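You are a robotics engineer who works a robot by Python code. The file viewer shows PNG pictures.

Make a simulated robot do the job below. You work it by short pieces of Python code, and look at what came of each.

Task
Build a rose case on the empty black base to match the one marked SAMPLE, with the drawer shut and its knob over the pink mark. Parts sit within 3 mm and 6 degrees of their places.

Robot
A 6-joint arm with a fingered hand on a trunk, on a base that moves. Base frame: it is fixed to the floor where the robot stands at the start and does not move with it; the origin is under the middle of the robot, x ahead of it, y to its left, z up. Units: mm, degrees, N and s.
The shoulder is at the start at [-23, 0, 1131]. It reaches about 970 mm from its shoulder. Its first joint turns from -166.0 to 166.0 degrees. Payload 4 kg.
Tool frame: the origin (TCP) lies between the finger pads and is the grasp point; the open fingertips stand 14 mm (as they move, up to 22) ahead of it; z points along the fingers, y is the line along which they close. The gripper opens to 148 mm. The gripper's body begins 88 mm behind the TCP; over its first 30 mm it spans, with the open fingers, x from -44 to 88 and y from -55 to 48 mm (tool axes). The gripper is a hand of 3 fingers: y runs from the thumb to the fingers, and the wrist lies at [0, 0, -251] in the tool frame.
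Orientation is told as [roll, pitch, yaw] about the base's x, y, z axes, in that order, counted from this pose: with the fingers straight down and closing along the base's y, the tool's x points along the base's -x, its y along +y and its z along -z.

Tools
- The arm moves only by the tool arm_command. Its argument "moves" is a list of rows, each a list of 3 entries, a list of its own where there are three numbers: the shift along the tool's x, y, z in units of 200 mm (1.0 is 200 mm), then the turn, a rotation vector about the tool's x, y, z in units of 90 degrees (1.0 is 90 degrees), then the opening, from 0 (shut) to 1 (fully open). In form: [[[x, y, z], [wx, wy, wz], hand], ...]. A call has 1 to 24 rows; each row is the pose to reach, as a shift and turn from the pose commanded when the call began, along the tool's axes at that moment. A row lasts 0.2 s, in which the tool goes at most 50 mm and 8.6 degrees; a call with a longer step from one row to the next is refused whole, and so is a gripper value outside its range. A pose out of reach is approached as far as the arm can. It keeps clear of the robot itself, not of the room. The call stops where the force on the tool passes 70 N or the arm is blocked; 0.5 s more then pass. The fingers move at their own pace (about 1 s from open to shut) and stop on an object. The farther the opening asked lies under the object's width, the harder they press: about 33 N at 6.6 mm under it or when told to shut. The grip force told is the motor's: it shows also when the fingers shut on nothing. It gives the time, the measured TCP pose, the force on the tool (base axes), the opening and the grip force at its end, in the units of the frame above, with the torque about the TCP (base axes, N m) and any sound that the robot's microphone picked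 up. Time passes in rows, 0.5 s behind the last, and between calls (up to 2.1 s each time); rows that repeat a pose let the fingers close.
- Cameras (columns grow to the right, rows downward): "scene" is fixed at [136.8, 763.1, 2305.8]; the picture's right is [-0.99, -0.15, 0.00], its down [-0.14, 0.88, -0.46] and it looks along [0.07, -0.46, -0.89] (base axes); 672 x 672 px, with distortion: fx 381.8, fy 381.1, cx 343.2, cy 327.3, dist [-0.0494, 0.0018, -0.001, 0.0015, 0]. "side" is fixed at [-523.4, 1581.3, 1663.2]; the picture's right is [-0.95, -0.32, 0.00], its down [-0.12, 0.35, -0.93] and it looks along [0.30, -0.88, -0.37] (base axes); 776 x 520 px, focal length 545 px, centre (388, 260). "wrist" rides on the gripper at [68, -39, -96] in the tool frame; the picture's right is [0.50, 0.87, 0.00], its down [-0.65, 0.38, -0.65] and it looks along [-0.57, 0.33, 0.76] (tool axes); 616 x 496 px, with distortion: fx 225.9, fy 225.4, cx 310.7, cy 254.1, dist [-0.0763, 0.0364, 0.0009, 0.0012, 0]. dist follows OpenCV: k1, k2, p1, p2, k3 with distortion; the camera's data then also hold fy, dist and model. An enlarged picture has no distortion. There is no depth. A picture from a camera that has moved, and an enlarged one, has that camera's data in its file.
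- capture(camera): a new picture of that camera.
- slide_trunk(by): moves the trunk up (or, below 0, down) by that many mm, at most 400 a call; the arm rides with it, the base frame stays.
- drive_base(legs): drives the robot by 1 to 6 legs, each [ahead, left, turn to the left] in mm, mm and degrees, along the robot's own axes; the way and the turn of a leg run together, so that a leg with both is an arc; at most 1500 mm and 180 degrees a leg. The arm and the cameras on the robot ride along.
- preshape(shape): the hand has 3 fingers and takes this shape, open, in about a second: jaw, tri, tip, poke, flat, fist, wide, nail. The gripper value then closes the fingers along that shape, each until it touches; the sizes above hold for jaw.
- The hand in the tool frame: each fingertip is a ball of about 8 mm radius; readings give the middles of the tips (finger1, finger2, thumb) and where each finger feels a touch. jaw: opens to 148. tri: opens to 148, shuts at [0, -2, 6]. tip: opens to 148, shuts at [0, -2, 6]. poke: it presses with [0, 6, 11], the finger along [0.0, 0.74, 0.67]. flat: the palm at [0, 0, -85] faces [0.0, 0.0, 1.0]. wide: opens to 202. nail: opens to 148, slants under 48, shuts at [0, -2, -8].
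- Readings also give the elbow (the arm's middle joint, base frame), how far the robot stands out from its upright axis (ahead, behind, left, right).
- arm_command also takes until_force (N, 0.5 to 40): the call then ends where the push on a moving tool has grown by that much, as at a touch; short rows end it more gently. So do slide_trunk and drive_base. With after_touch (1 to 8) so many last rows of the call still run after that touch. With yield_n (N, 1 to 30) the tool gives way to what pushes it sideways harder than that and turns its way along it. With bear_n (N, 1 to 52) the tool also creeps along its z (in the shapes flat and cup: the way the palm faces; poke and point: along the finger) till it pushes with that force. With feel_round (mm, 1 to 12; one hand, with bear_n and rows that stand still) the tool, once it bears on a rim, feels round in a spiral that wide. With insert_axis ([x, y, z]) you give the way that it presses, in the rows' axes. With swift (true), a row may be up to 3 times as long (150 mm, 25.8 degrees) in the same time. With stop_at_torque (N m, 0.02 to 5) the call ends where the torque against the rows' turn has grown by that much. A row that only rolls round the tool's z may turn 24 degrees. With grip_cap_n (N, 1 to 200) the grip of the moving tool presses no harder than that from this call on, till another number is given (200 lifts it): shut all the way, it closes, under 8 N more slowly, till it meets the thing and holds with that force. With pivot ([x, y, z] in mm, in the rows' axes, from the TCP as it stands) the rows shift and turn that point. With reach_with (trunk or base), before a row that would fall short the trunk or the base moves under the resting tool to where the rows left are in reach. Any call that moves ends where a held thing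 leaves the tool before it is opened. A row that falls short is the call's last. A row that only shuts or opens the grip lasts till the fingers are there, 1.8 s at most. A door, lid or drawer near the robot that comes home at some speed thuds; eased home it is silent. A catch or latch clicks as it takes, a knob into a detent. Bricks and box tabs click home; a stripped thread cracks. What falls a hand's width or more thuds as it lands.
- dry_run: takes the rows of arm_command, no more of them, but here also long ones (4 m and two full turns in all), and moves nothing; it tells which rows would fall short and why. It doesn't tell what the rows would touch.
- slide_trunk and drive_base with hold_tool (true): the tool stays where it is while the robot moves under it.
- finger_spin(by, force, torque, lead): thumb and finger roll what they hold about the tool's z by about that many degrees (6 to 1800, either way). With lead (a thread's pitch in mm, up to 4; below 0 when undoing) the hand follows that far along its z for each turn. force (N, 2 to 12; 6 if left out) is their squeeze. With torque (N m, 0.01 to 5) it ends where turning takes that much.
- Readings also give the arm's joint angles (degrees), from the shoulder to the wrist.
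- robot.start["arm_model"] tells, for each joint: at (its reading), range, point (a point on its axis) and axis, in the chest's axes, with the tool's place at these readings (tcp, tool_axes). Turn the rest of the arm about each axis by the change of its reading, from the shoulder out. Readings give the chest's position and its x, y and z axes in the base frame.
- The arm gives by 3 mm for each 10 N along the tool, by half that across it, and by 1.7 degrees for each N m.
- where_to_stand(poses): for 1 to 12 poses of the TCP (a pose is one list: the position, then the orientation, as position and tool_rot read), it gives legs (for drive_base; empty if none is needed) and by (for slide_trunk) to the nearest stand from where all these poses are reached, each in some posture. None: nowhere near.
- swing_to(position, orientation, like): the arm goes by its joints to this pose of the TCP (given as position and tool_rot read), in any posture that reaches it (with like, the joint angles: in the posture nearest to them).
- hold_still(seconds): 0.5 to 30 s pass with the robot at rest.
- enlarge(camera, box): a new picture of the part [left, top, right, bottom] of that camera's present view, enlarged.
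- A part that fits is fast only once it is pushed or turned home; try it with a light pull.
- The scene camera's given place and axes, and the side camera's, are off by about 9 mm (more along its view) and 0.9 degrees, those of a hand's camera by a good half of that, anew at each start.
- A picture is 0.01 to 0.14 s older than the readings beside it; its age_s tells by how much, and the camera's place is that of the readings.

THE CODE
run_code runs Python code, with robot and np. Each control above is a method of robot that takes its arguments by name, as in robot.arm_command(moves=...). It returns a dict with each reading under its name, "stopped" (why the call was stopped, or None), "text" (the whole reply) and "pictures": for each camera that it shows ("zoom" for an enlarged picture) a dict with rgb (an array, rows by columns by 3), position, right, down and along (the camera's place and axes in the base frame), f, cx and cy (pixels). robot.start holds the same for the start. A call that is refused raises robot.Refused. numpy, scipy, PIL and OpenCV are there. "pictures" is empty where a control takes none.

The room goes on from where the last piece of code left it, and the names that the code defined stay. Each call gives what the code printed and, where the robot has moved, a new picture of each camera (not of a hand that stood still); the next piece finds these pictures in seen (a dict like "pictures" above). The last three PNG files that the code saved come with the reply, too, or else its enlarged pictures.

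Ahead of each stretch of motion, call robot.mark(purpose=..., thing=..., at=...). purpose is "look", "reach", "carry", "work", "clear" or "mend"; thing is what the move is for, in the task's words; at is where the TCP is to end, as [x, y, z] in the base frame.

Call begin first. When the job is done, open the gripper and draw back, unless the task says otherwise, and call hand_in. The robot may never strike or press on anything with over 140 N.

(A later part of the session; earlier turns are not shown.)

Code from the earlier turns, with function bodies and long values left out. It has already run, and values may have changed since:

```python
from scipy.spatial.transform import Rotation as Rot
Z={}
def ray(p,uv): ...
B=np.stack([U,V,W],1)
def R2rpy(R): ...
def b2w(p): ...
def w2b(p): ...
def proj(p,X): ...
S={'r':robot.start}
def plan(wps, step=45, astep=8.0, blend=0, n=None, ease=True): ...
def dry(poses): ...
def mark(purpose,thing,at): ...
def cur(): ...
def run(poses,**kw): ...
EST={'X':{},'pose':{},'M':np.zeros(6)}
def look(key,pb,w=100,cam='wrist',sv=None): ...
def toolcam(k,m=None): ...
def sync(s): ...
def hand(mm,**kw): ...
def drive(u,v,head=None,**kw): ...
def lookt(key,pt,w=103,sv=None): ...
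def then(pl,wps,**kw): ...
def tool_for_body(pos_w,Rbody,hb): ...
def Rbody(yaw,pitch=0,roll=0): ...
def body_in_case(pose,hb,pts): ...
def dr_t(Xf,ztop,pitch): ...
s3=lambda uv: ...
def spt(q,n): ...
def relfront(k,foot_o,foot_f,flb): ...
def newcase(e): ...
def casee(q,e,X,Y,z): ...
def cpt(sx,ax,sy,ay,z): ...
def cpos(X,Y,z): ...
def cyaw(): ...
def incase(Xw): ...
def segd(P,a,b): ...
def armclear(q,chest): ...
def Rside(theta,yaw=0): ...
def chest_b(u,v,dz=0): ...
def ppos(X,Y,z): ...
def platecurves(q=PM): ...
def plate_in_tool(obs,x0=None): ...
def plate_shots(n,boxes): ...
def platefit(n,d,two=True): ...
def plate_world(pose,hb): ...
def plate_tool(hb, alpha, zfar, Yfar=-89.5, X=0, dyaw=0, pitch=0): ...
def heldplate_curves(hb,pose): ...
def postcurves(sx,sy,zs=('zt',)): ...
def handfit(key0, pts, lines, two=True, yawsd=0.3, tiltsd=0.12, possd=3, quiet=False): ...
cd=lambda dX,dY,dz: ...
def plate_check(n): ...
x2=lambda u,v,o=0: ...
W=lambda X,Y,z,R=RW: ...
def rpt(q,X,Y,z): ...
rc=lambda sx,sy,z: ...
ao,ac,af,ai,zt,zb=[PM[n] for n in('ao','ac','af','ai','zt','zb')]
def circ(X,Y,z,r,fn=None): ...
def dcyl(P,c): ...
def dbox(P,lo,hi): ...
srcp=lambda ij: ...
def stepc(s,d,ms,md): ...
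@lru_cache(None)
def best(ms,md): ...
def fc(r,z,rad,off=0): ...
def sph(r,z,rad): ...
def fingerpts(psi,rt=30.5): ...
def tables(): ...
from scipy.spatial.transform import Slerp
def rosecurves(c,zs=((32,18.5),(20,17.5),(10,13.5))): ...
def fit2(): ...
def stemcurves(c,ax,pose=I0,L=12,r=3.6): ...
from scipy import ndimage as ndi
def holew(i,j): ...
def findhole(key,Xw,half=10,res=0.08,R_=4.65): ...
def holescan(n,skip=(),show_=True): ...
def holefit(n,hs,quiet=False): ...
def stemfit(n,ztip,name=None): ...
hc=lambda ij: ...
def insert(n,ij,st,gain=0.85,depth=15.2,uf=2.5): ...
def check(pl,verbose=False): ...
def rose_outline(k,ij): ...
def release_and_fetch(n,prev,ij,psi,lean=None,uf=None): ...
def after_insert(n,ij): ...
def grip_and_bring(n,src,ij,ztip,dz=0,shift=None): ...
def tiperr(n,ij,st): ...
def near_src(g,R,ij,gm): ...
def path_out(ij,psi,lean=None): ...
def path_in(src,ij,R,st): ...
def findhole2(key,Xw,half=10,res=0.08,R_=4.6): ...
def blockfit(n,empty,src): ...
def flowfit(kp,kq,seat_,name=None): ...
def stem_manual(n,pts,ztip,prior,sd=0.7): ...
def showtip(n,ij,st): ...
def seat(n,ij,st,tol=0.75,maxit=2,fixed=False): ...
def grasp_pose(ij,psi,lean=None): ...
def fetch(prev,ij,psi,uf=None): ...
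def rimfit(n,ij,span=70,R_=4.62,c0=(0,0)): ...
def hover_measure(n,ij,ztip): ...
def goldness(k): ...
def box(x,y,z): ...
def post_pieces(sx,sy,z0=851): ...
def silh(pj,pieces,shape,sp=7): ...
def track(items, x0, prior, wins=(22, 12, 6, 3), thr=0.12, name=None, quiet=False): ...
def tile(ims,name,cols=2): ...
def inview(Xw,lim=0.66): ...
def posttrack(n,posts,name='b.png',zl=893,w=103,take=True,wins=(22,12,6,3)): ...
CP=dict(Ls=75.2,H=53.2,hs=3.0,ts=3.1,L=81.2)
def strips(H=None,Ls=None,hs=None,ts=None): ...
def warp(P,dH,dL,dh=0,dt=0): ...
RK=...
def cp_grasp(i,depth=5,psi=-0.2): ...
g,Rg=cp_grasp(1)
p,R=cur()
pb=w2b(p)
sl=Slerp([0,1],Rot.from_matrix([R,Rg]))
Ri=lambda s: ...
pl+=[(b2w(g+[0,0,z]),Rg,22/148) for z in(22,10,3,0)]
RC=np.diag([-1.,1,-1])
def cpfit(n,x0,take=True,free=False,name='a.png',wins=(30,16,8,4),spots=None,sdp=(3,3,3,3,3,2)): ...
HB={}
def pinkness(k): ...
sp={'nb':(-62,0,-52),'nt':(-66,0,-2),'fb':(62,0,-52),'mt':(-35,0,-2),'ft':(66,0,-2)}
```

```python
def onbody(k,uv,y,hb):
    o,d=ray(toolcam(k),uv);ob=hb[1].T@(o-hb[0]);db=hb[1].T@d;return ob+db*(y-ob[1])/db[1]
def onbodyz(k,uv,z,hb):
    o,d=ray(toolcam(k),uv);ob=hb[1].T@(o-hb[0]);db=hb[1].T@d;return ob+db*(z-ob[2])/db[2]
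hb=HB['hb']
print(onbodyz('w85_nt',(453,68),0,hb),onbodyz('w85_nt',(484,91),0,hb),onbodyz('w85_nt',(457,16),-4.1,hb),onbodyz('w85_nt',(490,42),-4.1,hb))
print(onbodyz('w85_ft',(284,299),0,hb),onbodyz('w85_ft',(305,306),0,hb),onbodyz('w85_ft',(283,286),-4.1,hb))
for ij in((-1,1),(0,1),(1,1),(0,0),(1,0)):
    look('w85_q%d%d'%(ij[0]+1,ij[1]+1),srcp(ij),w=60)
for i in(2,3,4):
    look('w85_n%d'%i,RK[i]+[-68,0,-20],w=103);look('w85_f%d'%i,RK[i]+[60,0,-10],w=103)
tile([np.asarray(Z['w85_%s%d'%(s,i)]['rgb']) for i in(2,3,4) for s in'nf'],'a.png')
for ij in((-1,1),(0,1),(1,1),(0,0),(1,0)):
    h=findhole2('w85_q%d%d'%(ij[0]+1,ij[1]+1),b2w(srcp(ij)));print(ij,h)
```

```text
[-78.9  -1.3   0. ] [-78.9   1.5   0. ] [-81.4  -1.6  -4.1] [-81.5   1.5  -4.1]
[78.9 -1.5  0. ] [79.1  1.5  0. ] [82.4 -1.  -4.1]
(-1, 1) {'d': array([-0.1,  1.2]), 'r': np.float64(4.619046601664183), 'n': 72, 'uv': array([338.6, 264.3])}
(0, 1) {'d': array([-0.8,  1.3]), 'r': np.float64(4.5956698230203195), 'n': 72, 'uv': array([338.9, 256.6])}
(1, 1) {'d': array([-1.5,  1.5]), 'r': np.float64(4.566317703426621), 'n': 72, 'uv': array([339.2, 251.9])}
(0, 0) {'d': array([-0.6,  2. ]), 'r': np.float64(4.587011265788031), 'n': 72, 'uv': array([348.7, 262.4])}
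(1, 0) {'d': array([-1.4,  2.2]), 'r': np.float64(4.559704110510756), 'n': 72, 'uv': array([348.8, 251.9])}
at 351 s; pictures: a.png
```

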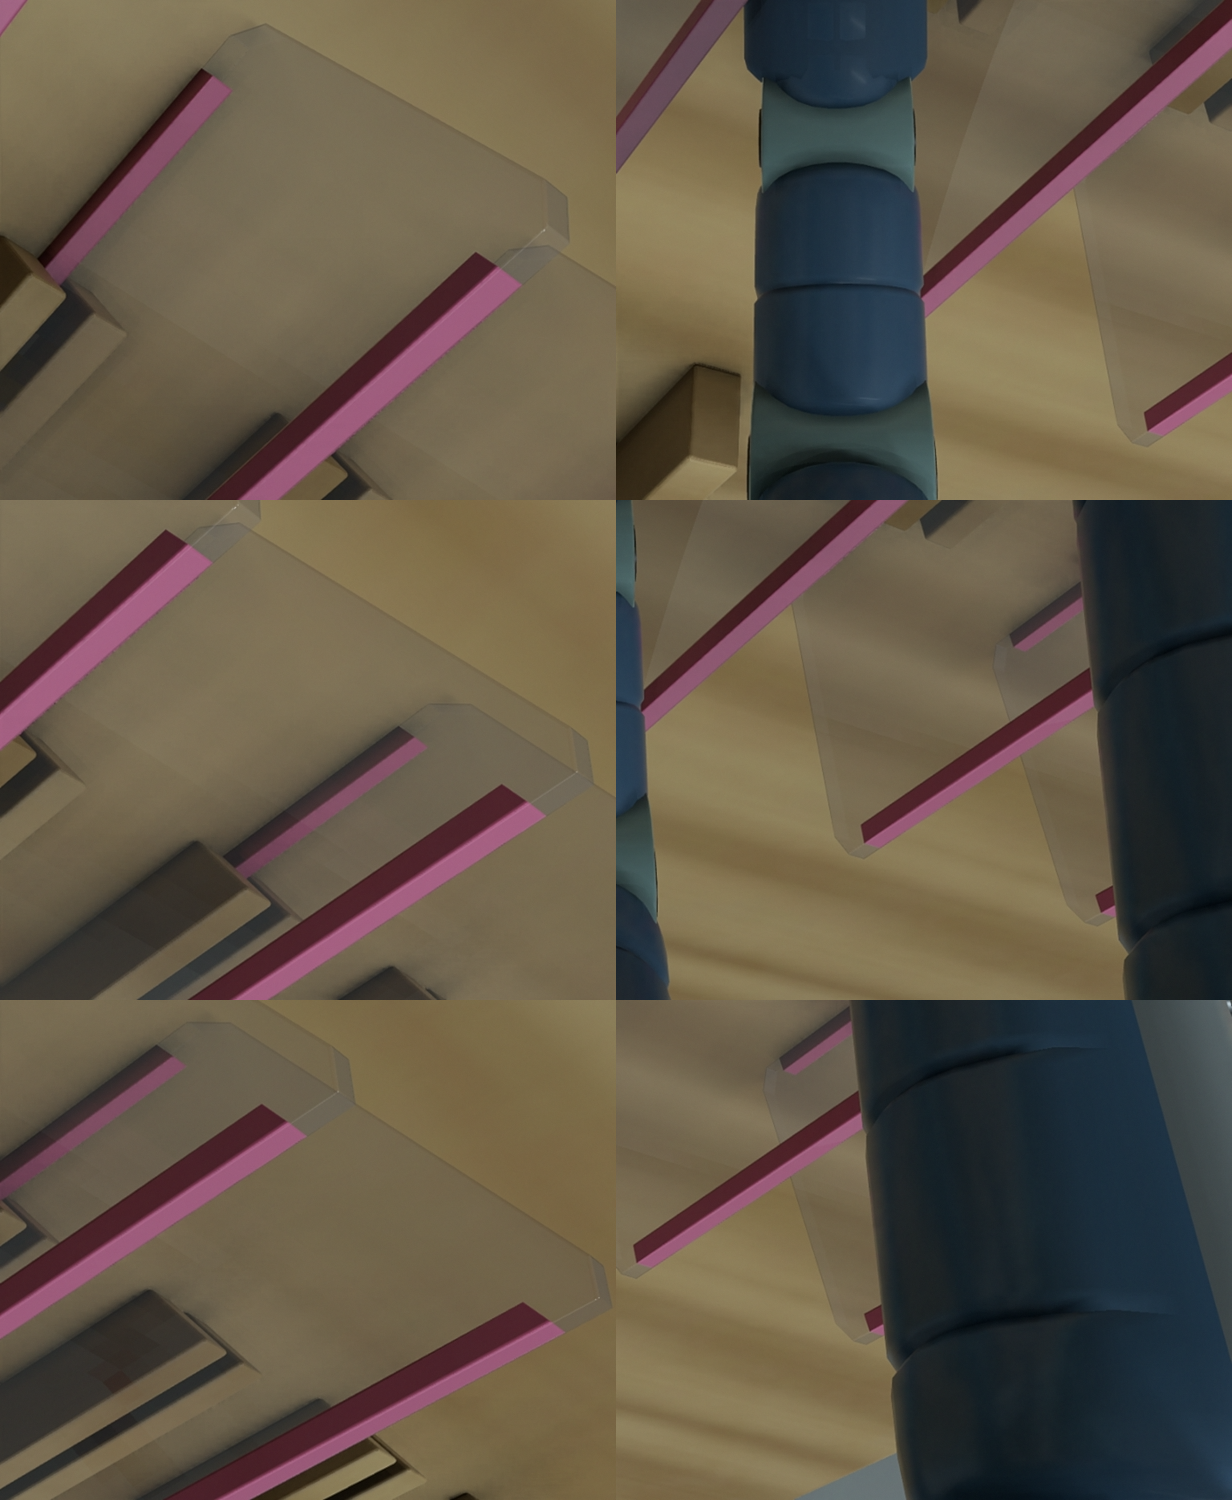

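```python
CP.update(Ls=75.0,H=54.85,ts=3.12,hs=3.0)
x0=cpfit(85,[-0.35,-0.63,-3.77,0.18,0.04,-0.36],take=False,spots=sp,wins=(6,3),name=None)
for i,ks in((2,['w85_n2','w85_n3','w85_f2','w85_f3']),(3,['w85_n3','w85_n4','w85_f3','w85_f4']),(4,['w85_n4','w85_f3','w85_f4'])):
    t0_,R0b=HB['hb']
    def mk(k):
        c=toolcam(k);return lambda x,P:proj(c,t0_+(P@Rot.from_euler('xz',x[2:4],degrees=True).as_matrix().T+[x[0],50*(i-1)+x[1],0])@R0b.T)
    x,sd=track([(k,pinkness(k),strips()[:1],mk(k)) for k in ks],np.zeros(4),lambda x:x/[2,2,.2,.5],wins=(10,5,3),thr=0.1)
```

```text
fit [-0.24, -0.71, -3.95, 0.17, 0.05, -0.37] sd [0.02, 0.06, 0.13, 0.03, 0.05, 0.02] [('w85_nb', 140, 163), ('w85_nt', 164, 187), ('w85_fb', 225, 327), ('w85_mt', 131, 285), ('w85_ft', 159, 163)] med 0.19
fit [-0.02, 0.03, 0.0, -0.01] sd [0.03, 0.02, 0.2, 0.02] [('w85_n2', 73, 73), ('w85_n3', 57, 57), ('w85_f2', 155, 196), ('w85_f3', 124, 137)] med 0.26
fit [-0.03, -0.01, -0.02, 0.02] sd [0.03, 0.02, 0.2, 0.02] [('w85_n3', 78, 78), ('w85_n4', 76, 76), ('w85_f3', 120, 175), ('w85_f4', 118, 180)] med 0.11
fit [-0.03, -0.04, 0.01, 0.02] sd [0.05, 0.07, 0.2, 0.07] [('w85_n4', 84, 84), ('w85_f3', 12, 65), ('w85_f4', 12, 158)] med 0.16
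at 351 s; pictures: none, as the robot has not moved
```

```python
r=hand(0,grip_cap_n=200)
SPH={'nb':(-62,0,-52),'nt':(-66,0,-2),'fb':(62,0,-52),'ft':(66,0,-2)}
x=cpfit(86,[-0.2,-2,-4,0,0,0],spots=SPH)
```

```text
t 352.2 stop None | bench [676.2 -59.4 837.5] rpy [0.2, 0.1, -0.4] | F [-0.4  0.6 -0.4] T [0.03, 0.02, 0.0] | grip 1.1 32.8 | q [92.5, 75.7, 0.0, 37.7, 8.0, 66.9, -35.1]
    {'mean force': [0.13, -0.15, -0.12], 'touch': [None, None, [0.4, -3.4, 5.9]], "joints allow a turn about the tool's z of": [200.0, -130.0], 'stops so far': 1}
   meas-cmd [ 0.4 -0.6 -0.5] [0.2, 0.1, -0.2]
fit [0.11, -2.23, -5.21, -1.91, 0.51, -0.35] sd [0.02, 0.06, 0.14, 0.04, 0.05, 0.02] [('w86_nb', 137, 168), ('w86_nt', 160, 193), ('w86_fb', 154, 337), ('w86_ft', 168, 179)] med 0.23
at 352 s; pictures: scene, wrist, side, a.png
```

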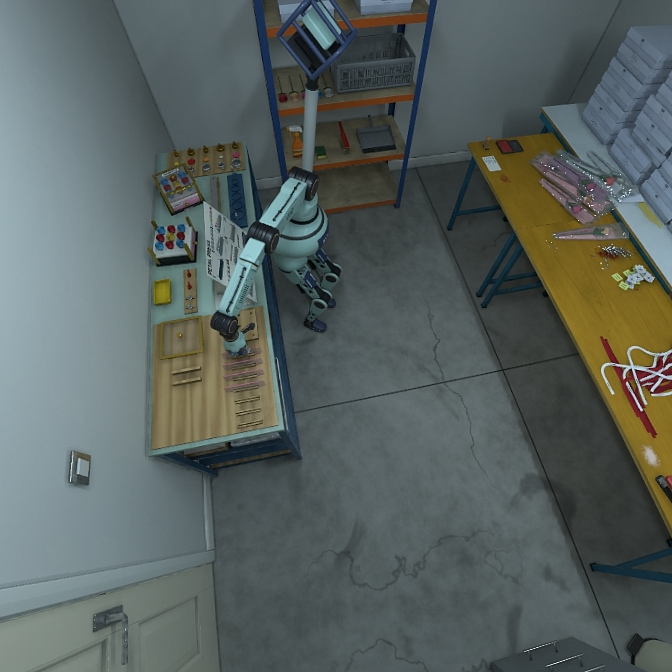

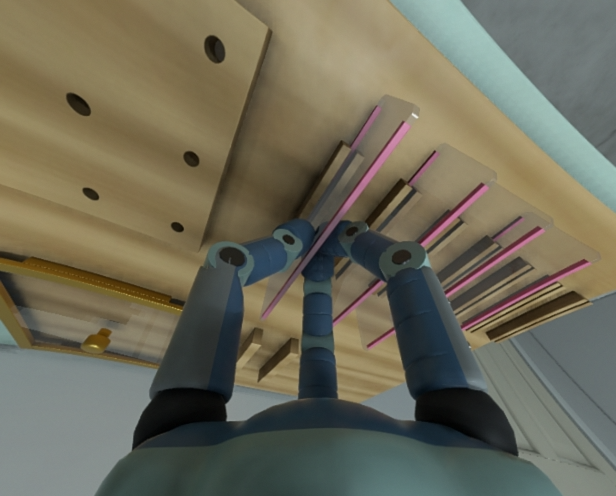

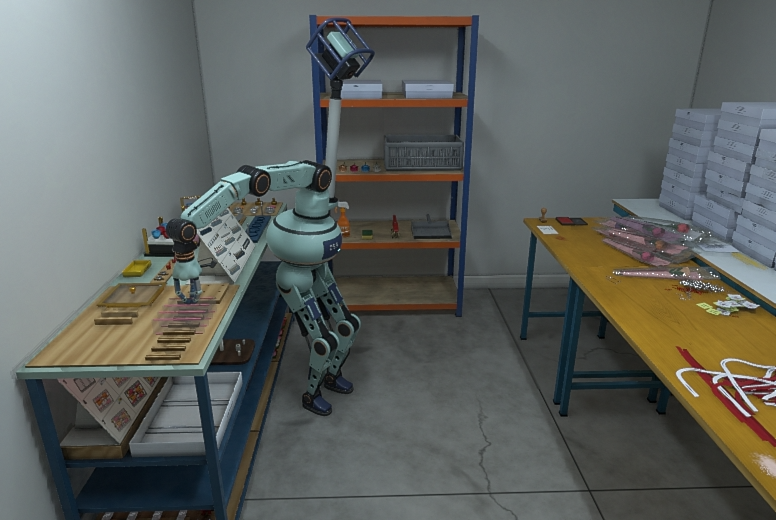

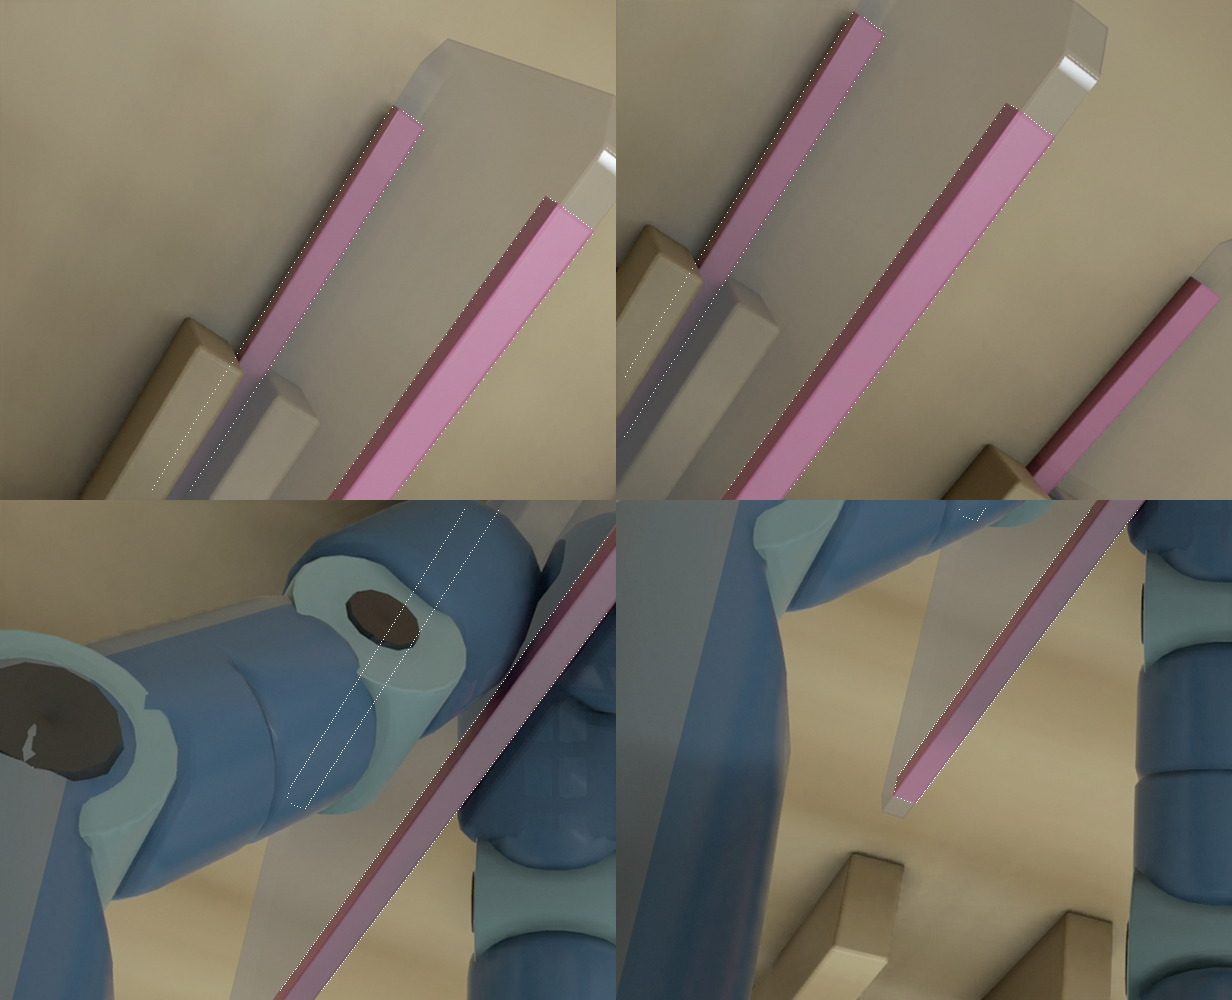

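```python
YG=85.9
SIDE={'R':((0,-YG),0),'L':((0,YG),0),'F':((-YG,0),-90),'B':((YG,0),-90)}
def cp_target(side,zbot,roll=0,d=(0,0),hb=None):
    (X,Y),a=SIDE[side];Rbd=Rbody(cyaw()+a,0,roll);bot=cpos(X+d[0],Y+d[1],zbot)
    return tool_for_body(bot+Rbd@[0,0,CP['H']],Rbd,hb or HB['hb'])
def cp_ends(pose,hb=None):
    hb=hb or HB['hb'];f=lambda X:incase(pose[0]+pose[1]@(hb[0]+hb[1]@np.array(X,float)))
    E=np.array([f((s*CP['L'],0,z)) for z in(-CP['H'],0) for s in(-1,1)]);print('bottom ends',np.round(E[:2],2).tolist(),'top ends',np.round(E[2:],2).tolist());return E
p,R=cur();pb=w2b(p);tg,Rt=cp_target('R',zt+3.5);print(tg,R2rpy(B.T@Rt))
pl=plan([(pb+[0,0,20],R,0)],n=2)
pl=then(pl,[(pb+[4,-4,75],R,0),((790,-175,950),R,0),((888,-285,975),Rt,0),((930,-440,990),Rt,0),(tg+[0,40,32],Rt,0),(tg+[0,0,24],Rt,0)],step=46,blend=16,ease=False)
pl+=[(b2w(tg+[0,0,z]),Rt,0.) for z in(12,6,2,0)]
check(pl);dry(pl[:24]);dry(pl[-3:])
```

```text
[ 945.6 -804.3  959.8] [-1.9 -0.5 -4.5]
26 rows; min clearance {'fore': 154, 'elb': 175, 'up': 205, 'hand': 80, 'cam': 34, 'fing': 91} reach 708
every row is in reach
fingertips at the last pose, as now bent (base frame): [[1161.0, -420.0, 962.0], [1170.0, -417.0, 961.0], [1170.0, -431.0, 960.0]]
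every row is in reach
fingertips at the last pose, as now bent (base frame): [[1161.0, -420.0, 956.0], [1170.0, -417.0, 955.0], [1170.0, -431.0, 954.0]]
at 352 s; pictures: scene, wrist, side
```

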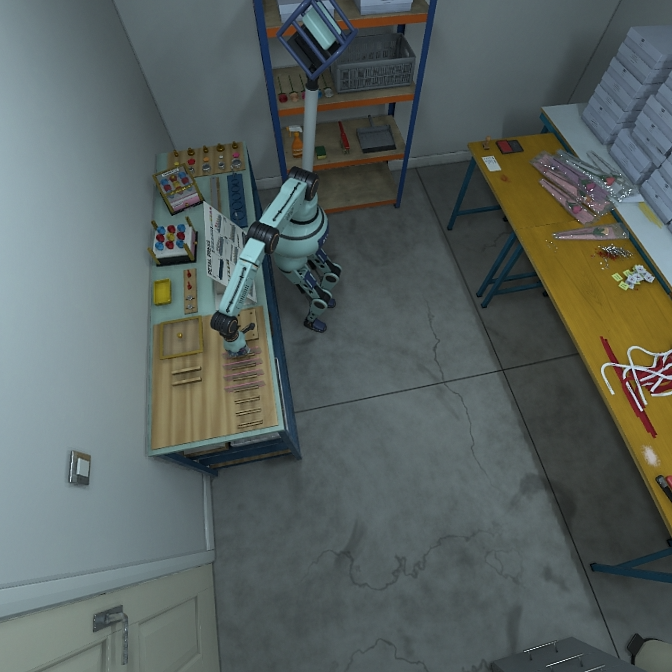

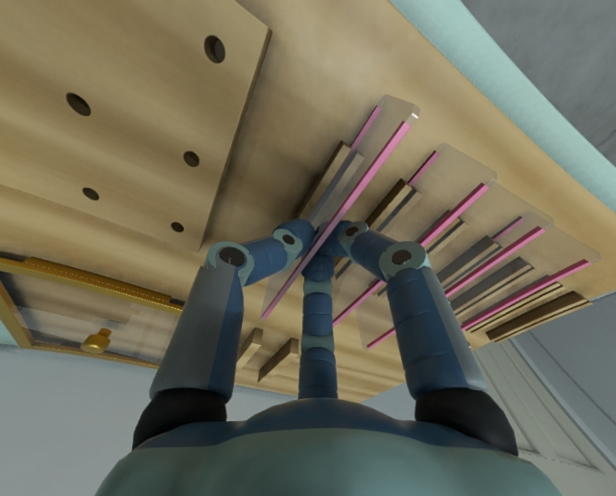

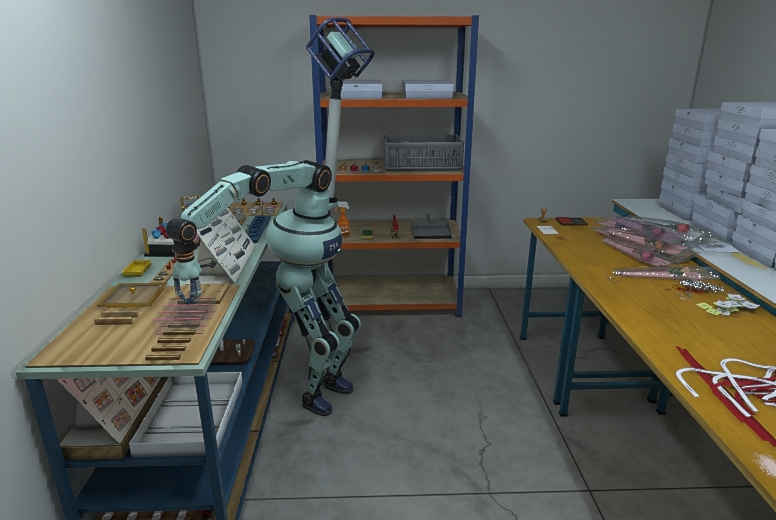

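```python
mark('carry','clear panel',tg-[0,0,60])
r=run(plan([(pb+[0,0,40],R,0)],n=3))
x=cpfit(87,HB['x'],spots=SPH,name=None)
assert r['grip_width']>0.3 and abs(x[4])<3 and abs(x[3])<6
tg,Rt=cp_target('R',zt+3.5);print(tg,R2rpy(B.T@Rt))
pl=plan([(pb+[6,-6,78],R,0),((790,-175,950),R,0),((888,-285,975),Rt,0),((930,-440,990),Rt,0),(tg+[0,40,32],Rt,0),(tg+[0,0,22],Rt,0)],step=48,blend=16,ease=False)
pl+=[(b2w(tg+[0,0,z]),Rt,0.) for z in(10,4,1,0)]
check(pl)
r=run(pl)
x=cpfit(88,HB['x'],spots=SPH);po=posttrack(88,[(-1,-1),(1,-1),(-1,1)]);E=cp_ends(po)
```

```text
t 353.3 stop None | bench [675.6 -58.9 879.1] rpy [0.3, 0.0, -0.4] | F [ 0.4  0.4 -0.7] T [0.02, -0.02, 0.0] | grip 1.3 33.2 | q [92.9, 72.2, 0.0, 37.9, 7.8, 70.1, -35.1]
    {'touch': [None, None, [-0.2, -4.1, 4.8]], "joints allow a turn about the tool's z of": [200.0, -130.0], 'stops so far': 1}
   meas-cmd [-0.2 -0.1  1.1] [0.3, -0.0, -0.2]
fit [0.11, -1.56, -5.64, -0.58, 0.23, -0.79] sd [0.02, 0.06, 0.14, 0.04, 0.05, 0.03] [('w87_nb', 163, 163), ('w87_nt', 168, 179), ('w87_fb', 166, 338), ('w87_ft', 168, 184)] med 0.2
[ 945.5 -804.8  959.4] [-0.6 -0.2 -5. ]
23 rows; min clearance {'fore': 154, 'elb': 181, 'up': 215, 'hand': 78, 'cam': 33, 'fing': 90} reach 704
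t 358.1 stop None | bench [ 946.2 -807.1  960. ] rpy [-0.7, -0.5, -5.2] | F [ 0.2 -0.8 -1. ] T [-0.0, -0.01, -0.03] | grip 1.3 33.1 | q [163.1, 63.9, 0.0, 54.7, 1.7, 67.9, -98.6]
    {'touch': [None, None, [-0.6, -3.0, 4.8]], "joints allow a turn about the tool's z of": [270.0, -70.0], 'stops so far': 1}
   meas-cmd [ 0.7 -2.2  0.6] [-0.14, -0.26, -0.22]
fit [-0.26, -1.34, -5.67, -0.28, 0.42, -0.87] sd [0.02, 0.06, 0.14, 0.04, 0.05, 0.03] [('w88_nb', 160, 160), ('w88_nt', 178, 181), ('w88_fb', 160, 331), ('w88_ft', 165, 178)] med 0.32
fit [0.11, 0.88, 0.55, -0.05, 0.0, -0.01] sd [0.07, 0.06, 0.14, 0.05, 0.05, 0.01] [('w88_FRp', 80, 155), ('w88_BRp', 16, 134), ('w88_FLp', 128, 236)] med 0.75
bottom ends [[-80.02, -86.29, 911.38], [82.38, -86.76, 911.37]] top ends [[-80.02, -85.89, 966.22], [82.38, -86.36, 966.22]]
at 358 s; pictures: scene, wrist, side, a.png, b.png
```

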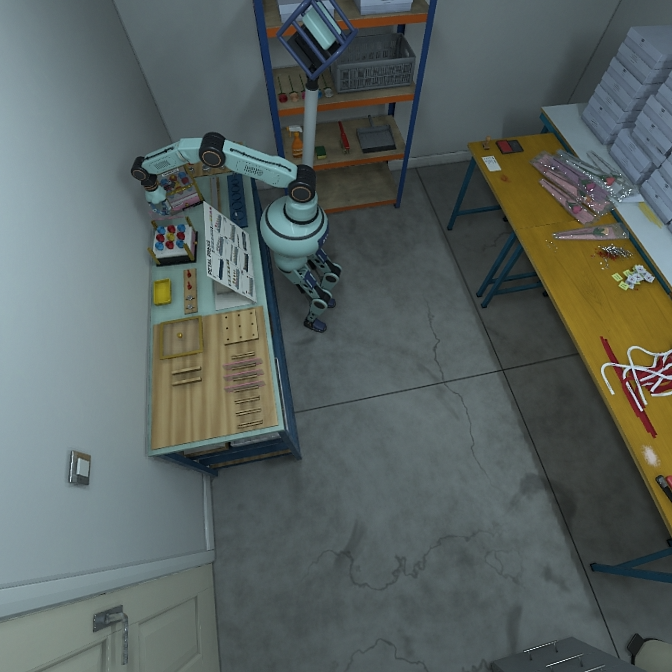

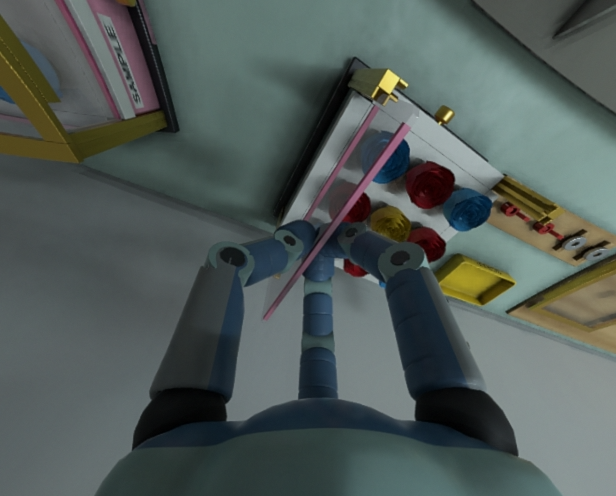

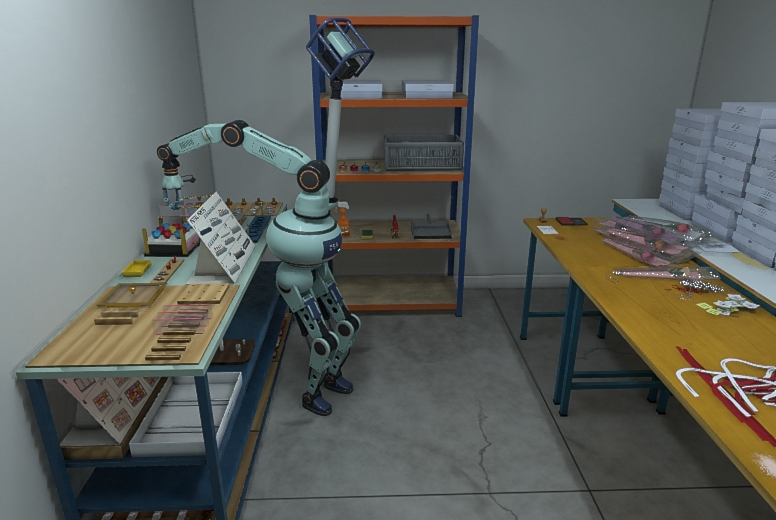

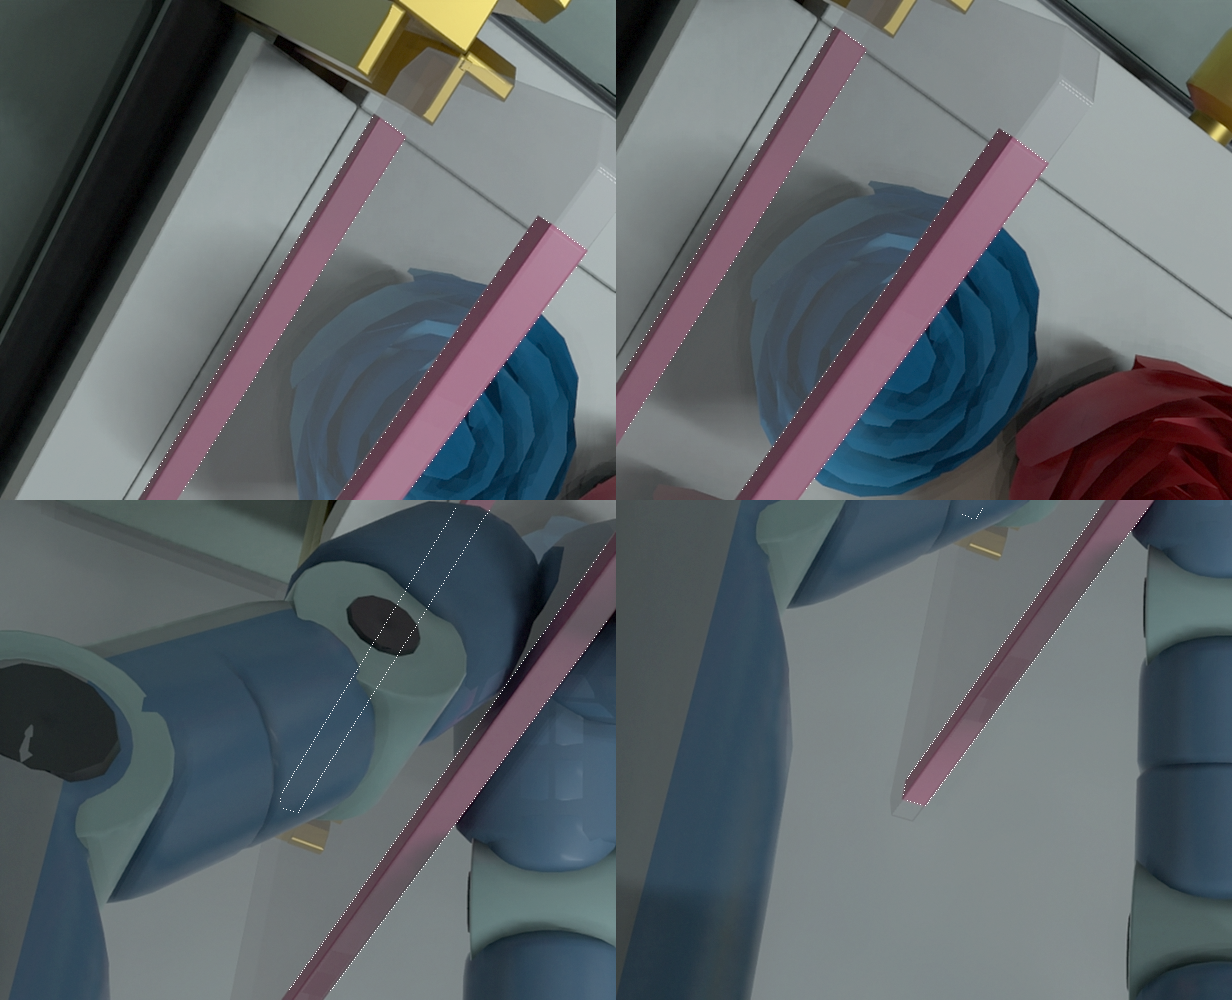

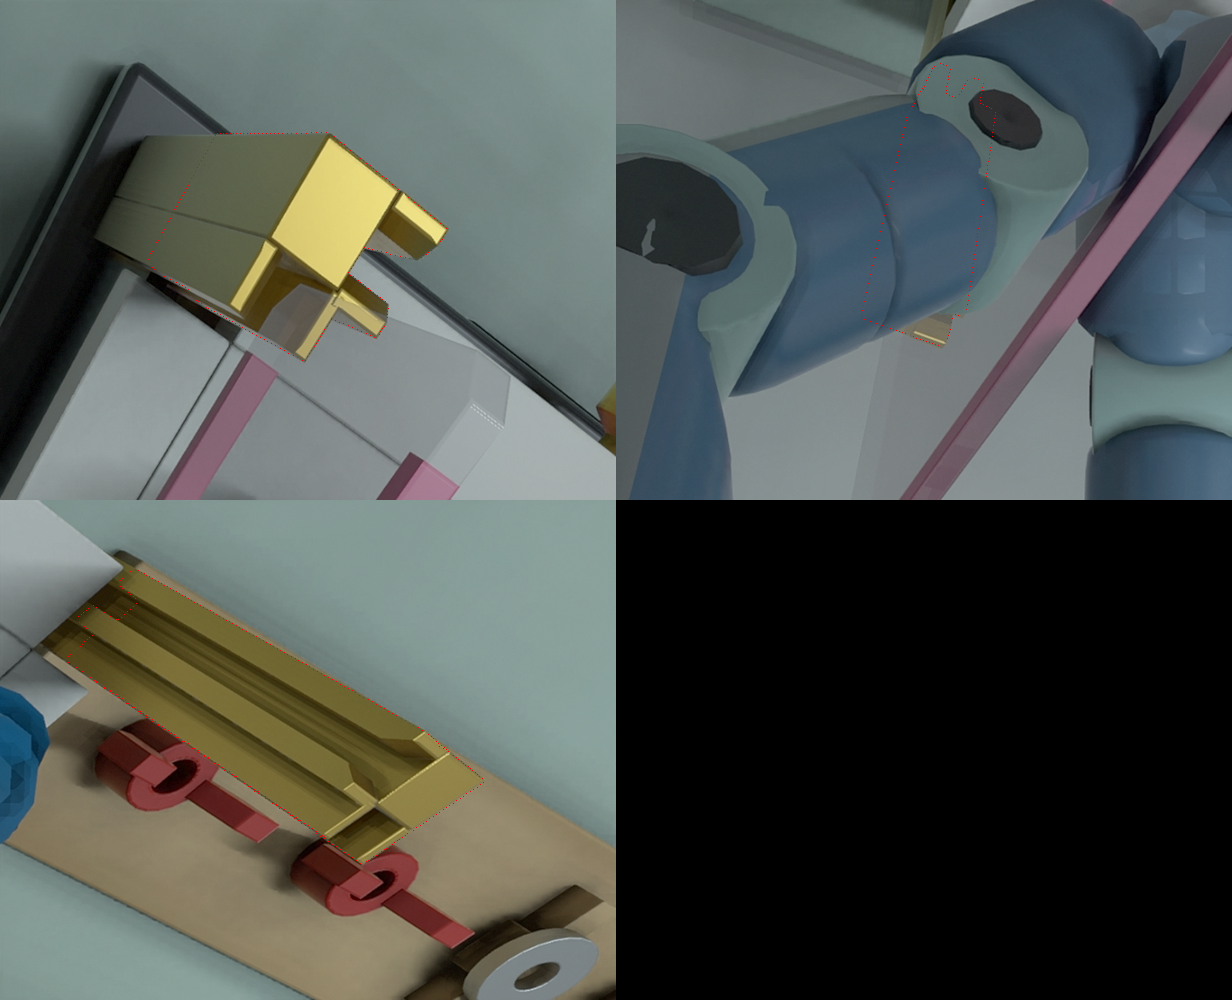

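```python
def cp_move(n,side,zbot,lagk=0.35,roll=None,d=(0,0),rows=2,**kw):
    po=EST['pose']['w%d'%n];lag=np.zeros(3) if S['cmd'] is None else w2b(po[0]-S['cmd'][0])
    if roll is None:
        (X,Y),a=SIDE[side];Rcur=Rbody(cyaw()+a).T@po[1]@HB['hb'][1];roll=Rot.from_matrix(Rcur).as_euler('xyz',degrees=True)[0];roll=roll if abs(roll)<0.8 else 0
    tg,Rt=cp_target(side,zbot,roll,d);dl=tg-w2b(po[0]);print('delta',dl,'lag',lag,'turn',np.round(np.degrees(B.T@Rot.from_matrix(Rt@po[1].T).as_rotvec()),2))
    sync('w%d'%n);tg=tg+lagk*lag*[1,1,0];p0=w2b(po[0])
    pl=[(b2w(np.r_[tg[:2],p0[2]+(tg[2]-p0[2])*(i+1)/rows]),Rt,0.) for i in range(rows)]
    return run(pl,**kw)
def cp_meas(n,posts):
    x=cpfit(n,HB['x'],spots=SPH,name=None,wins=(16,8,4));po=posttrack(n,posts,name='b.png');return cp_ends(po)
r=cp_move(88,'R',906.8,until_force=3)
E=cp_meas(89,[(-1,-1),(1,-1),(-1,1)])
```

```text
delta [-1.1  0.7 -4.6] lag [ 0.8 -0.5  1.1] turn [-0.  -0.   0.2]
t 358.9 stop None | bench [ 944.1 -805.2  955.1] rpy [-0.6, -0.3, -4.8] | F [ 0.3 -0.7 -0.9] T [0.01, -0.01, 0.01] | grip 1.3 33.3 | q [163.1, 64.0, 0.0, 55.4, 1.7, 67.1, -99.2]
    {'touch': [None, None, [0.0, -2.6, 4.5]], "joints allow a turn about the tool's z of": [270.0, -70.0], 'stops so far': 1}
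   meas-cmd [-1.4 -0.4 -0.9] [0.11, 0.12, 0.26]
fit [-0.26, -1.33, -5.64, -0.27, 0.42, -0.88] sd [0.02, 0.06, 0.14, 0.04, 0.05, 0.03] [('w89_nb', 160, 160), ('w89_nt', 175, 178), ('w89_fb', 171, 334), ('w89_ft', 166, 178)] med 0.28
fit [0.78, -0.27, 0.56, -0.06, -0.05, 0.02] sd [0.07, 0.06, 0.11, 0.05, 0.05, 0.01] [('w89_FRp', 80, 157), ('w89_BRp', 29, 136), ('w89_FLp', 112, 230)] med 0.59
bottom ends [[-81.09, -87.04, 906.84], [81.3, -86.05, 906.68]] top ends [[-81.04, -86.63, 961.68], [81.35, -85.63, 961.53]]
at 359 s; pictures: scene, wrist, side, b.png
```

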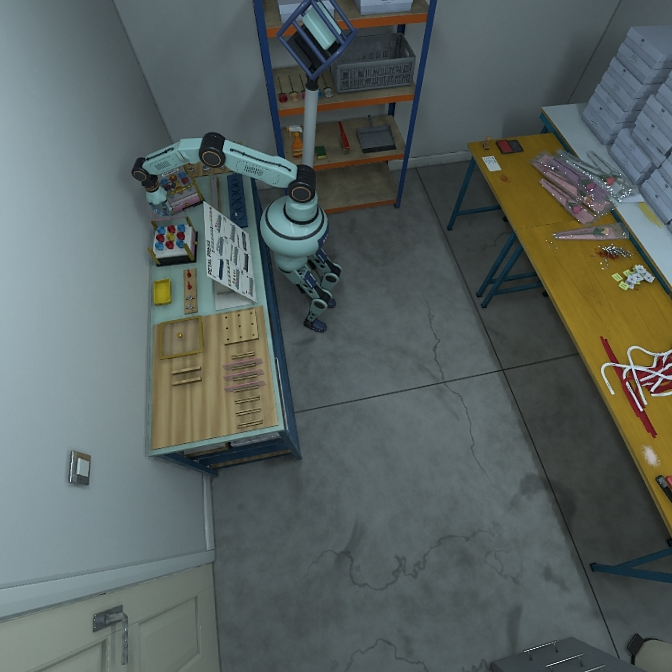

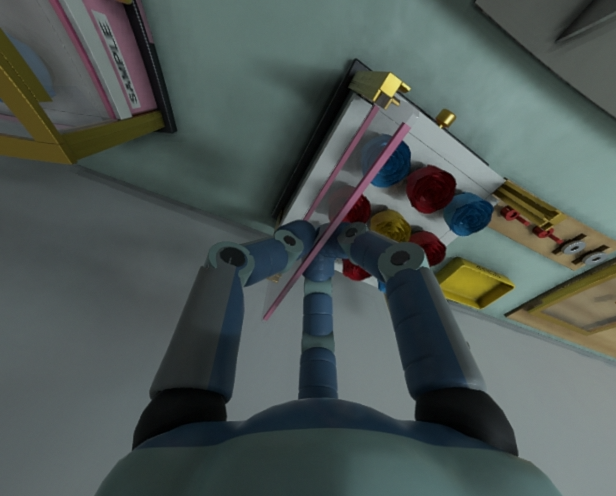

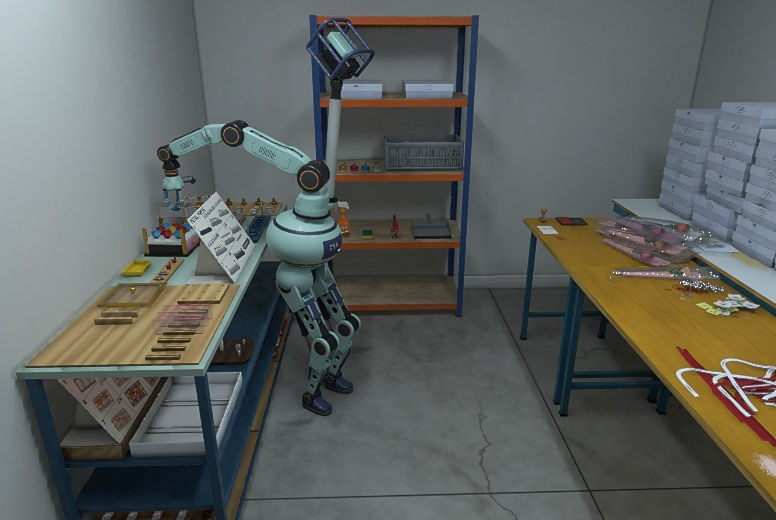

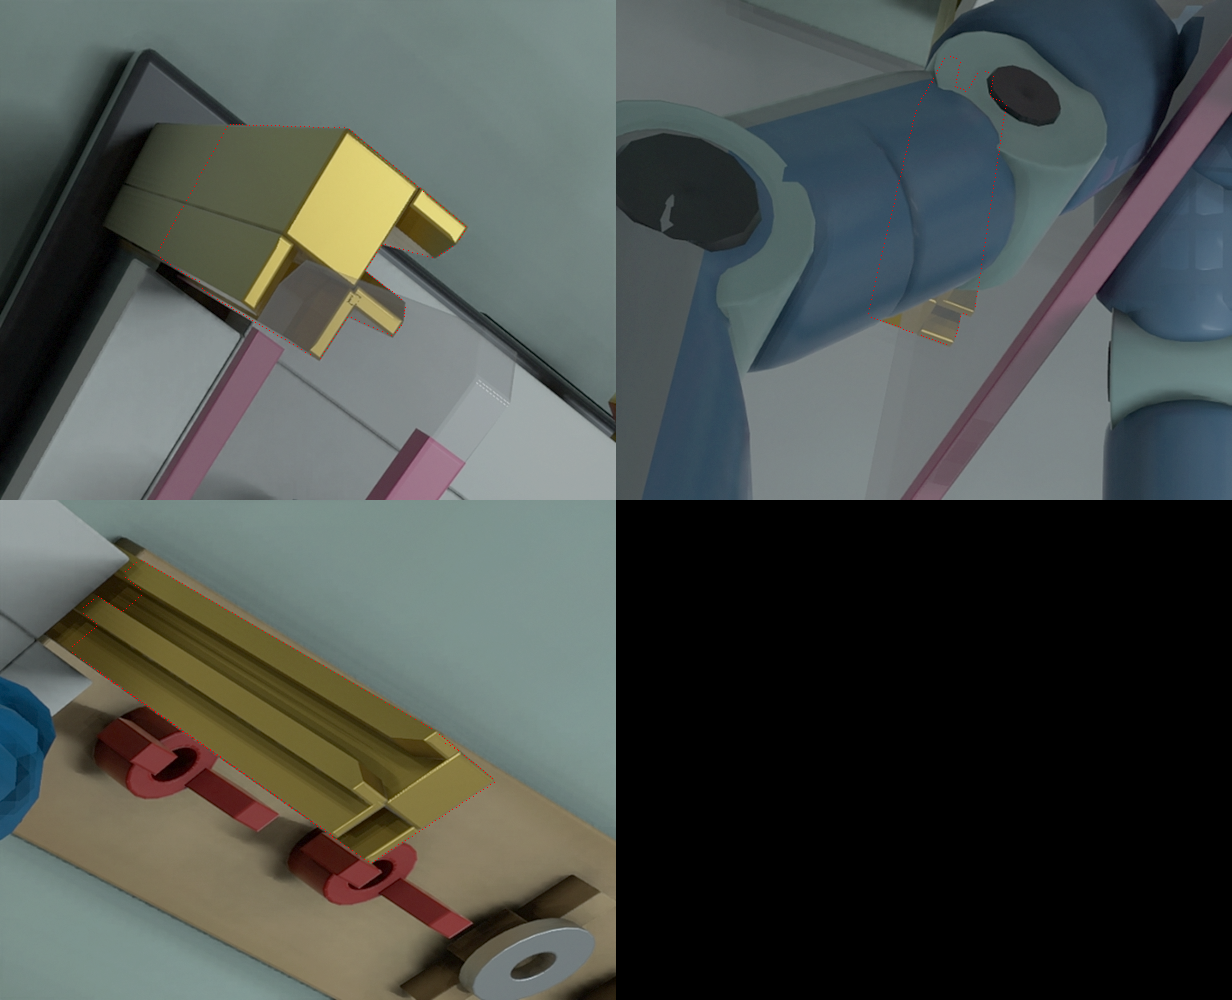

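```python
r=cp_move(89,'R',905.6,until_force=2.5,lagk=0.3)
E=cp_meas(90,[(-1,-1),(1,-1),(-1,1)])
```

```text
delta [-0.1  0.7 -1.2] lag [-0.2 -0.5 -0. ] turn [-0.  -0.1 -0.3]
t 359.7 stop None | bench [ 945.4 -804.3  954.5] rpy [-0.6, -0.3, -5.3] | F [0.9 0.3 0.2] T [-0.02, -0.0, 0.01] | grip 1.3 33.7 | q [163.0, 64.1, 0.0, 55.4, 1.7, 67.0, -98.6]
    {'touch': [None, None, [0.1, -3.7, 4.3]], "joints allow a turn about the tool's z of": [270.0, -70.0], 'stops so far': 1}
   meas-cmd [ 0.3  0.5 -0.3] [0.11, 0.12, -0.24]
fit [-0.27, -1.33, -5.64, -0.28, 0.43, -0.88] sd [0.02, 0.06, 0.14, 0.04, 0.05, 0.03] [('w90_nb', 163, 166), ('w90_nt', 180, 183), ('w90_fb', 169, 336), ('w90_ft', 164, 169)] med 0.27
fit [0.49, -0.44, 0.19, -0.09, -0.08, -0.0] sd [0.06, 0.06, 0.1, 0.05, 0.05, 0.01] [('w90_FRp', 76, 141), ('w90_BRp', 33, 137), ('w90_FLp', 116, 235)] med 0.54
bottom ends [[-81.09, -85.81, 905.33], [81.31, -86.25, 905.1]] top ends [[-81.01, -85.38, 960.18], [81.39, -85.82, 959.95]]
at 360 s; pictures: scene, wrist, side, b.png
```

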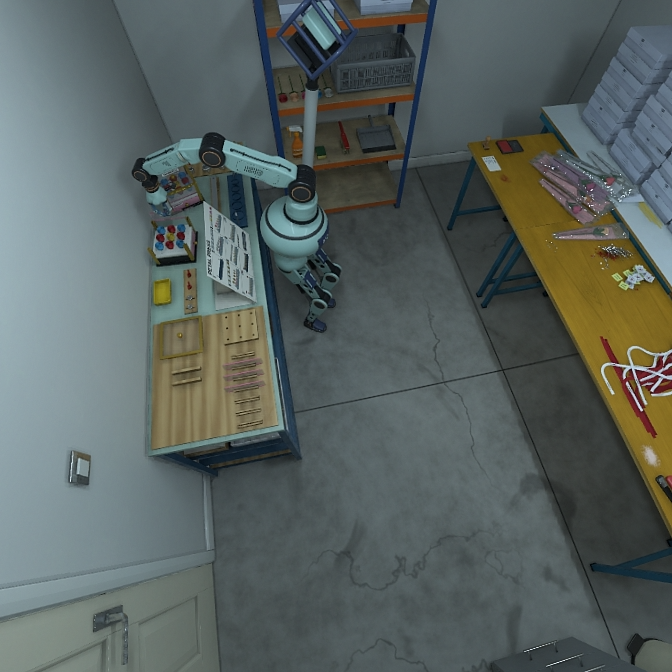

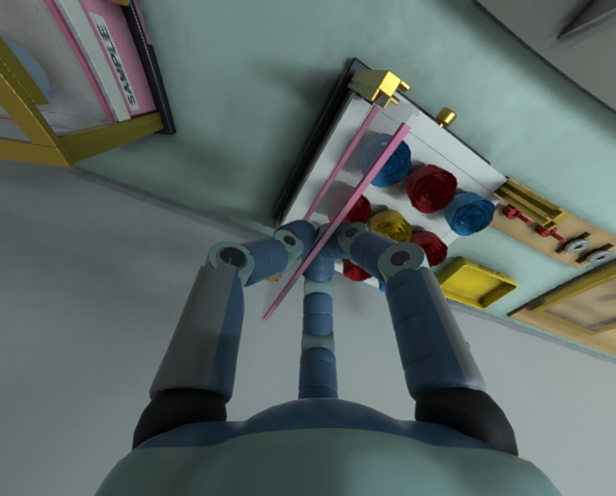

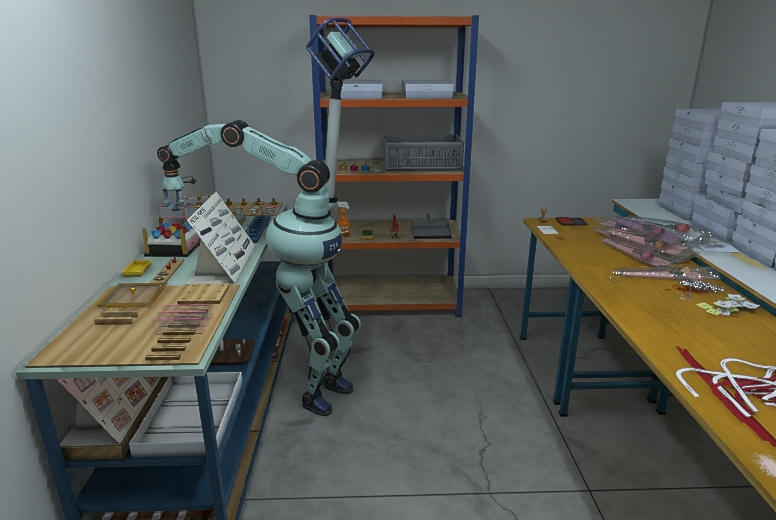

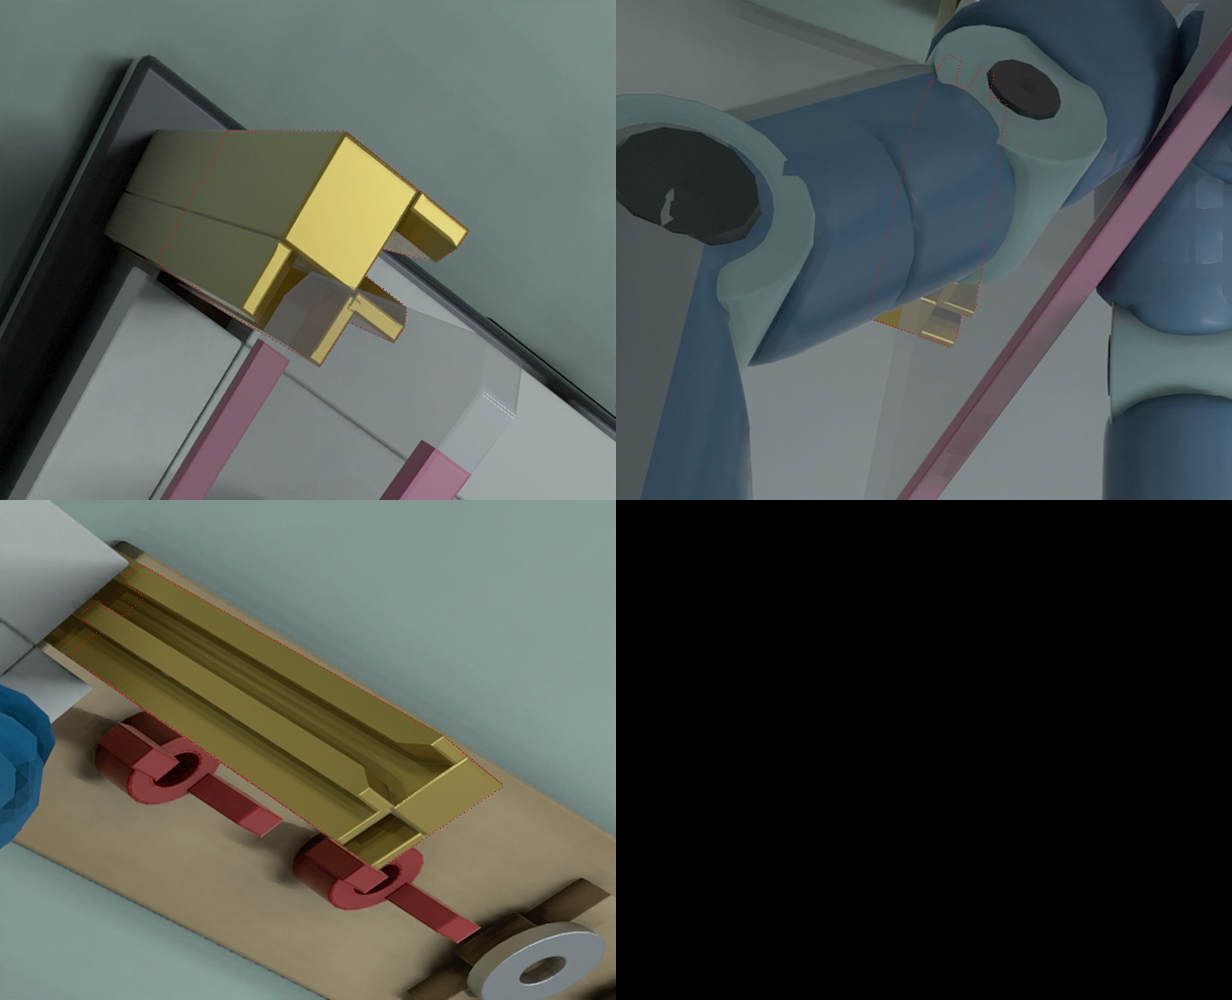

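```python
def cp_down(n,side,E,dl=(0,0),uf=4):
    sync('w%d'%n);p,R=cur();pb=w2b(p);D=E[:2,2].mean()-850.5+1.8
    (X,Y),a=SIDE[side];top=E[2:].mean(0);c=cd(X-top[0]+dl[0],Y-top[1]+dl[1],0)
    zs=[2,4.5,8,14,22,30,38,46,D-4,D-2,D];pl=[(b2w(pb+c*min(1,max(0,(z-4)/(D-10)))-[0,0,z]),R,0.) for z in zs]
    z0=S['r']['position'][2];r=run(pl,until_force=uf);print('sank',round(z0-r['position'][2],1),'of',round(D-1.8,1));return r
r=cp_down(90,'R',E)
E=cp_meas(91,[(-1,-1),(-1,1)])
```

```text
t 363.3 stop stopped in row 11: the force on the tool changed by as much as was asked; the commanded pose now lies on the row's line, as far along as the tool got | bench [ 944.2 -804.6  900.7] rpy [-0.7, -0.3, -5.2] | F [-0.3 -0.6  1.1] T [0.0, 0.0, 0.0] | grip 1.3 32.4 | q [162.9, 67.8, 0.0, 57.3, 1.8, 61.4, -98.7]
    {'touch': [None, None, [-0.5, -1.9, 4.7]], "joints allow a turn about the tool's z of": [270.0, -70.0], 'stops so far': 1, 'stopped in row 11': "the force on the tool changed by as much as was asked; the commanded pose now lies on the row's line, as far along as the tool got"}
sank 53.8 of 54.7
fit [-0.28, -1.72, -6.86, -0.29, 1.19, -1.37] sd [0.02, 0.06, 0.14, 0.04, 0.05, 0.02] [('w91_nb', 144, 160), ('w91_nt', 175, 178), ('w91_fb', 173, 336), ('w91_ft', 166, 174)] med 0.36
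fit [0.52, -0.83, 0.42, 0.05, 0.01, 0.05] sd [0.03, 0.06, 0.14, 0.04, 0.03, 0.01] [('w91_FRp', 138, 228), ('w91_FLp', 145, 226)] med 0.49
bottom ends [[-82.23, -87.69, 854.22], [80.15, -86.54, 851.63]] top ends [[-81.36, -87.38, 909.06], [81.02, -86.23, 906.48]]
at 363 s; pictures: scene, wrist, side, b.png
```

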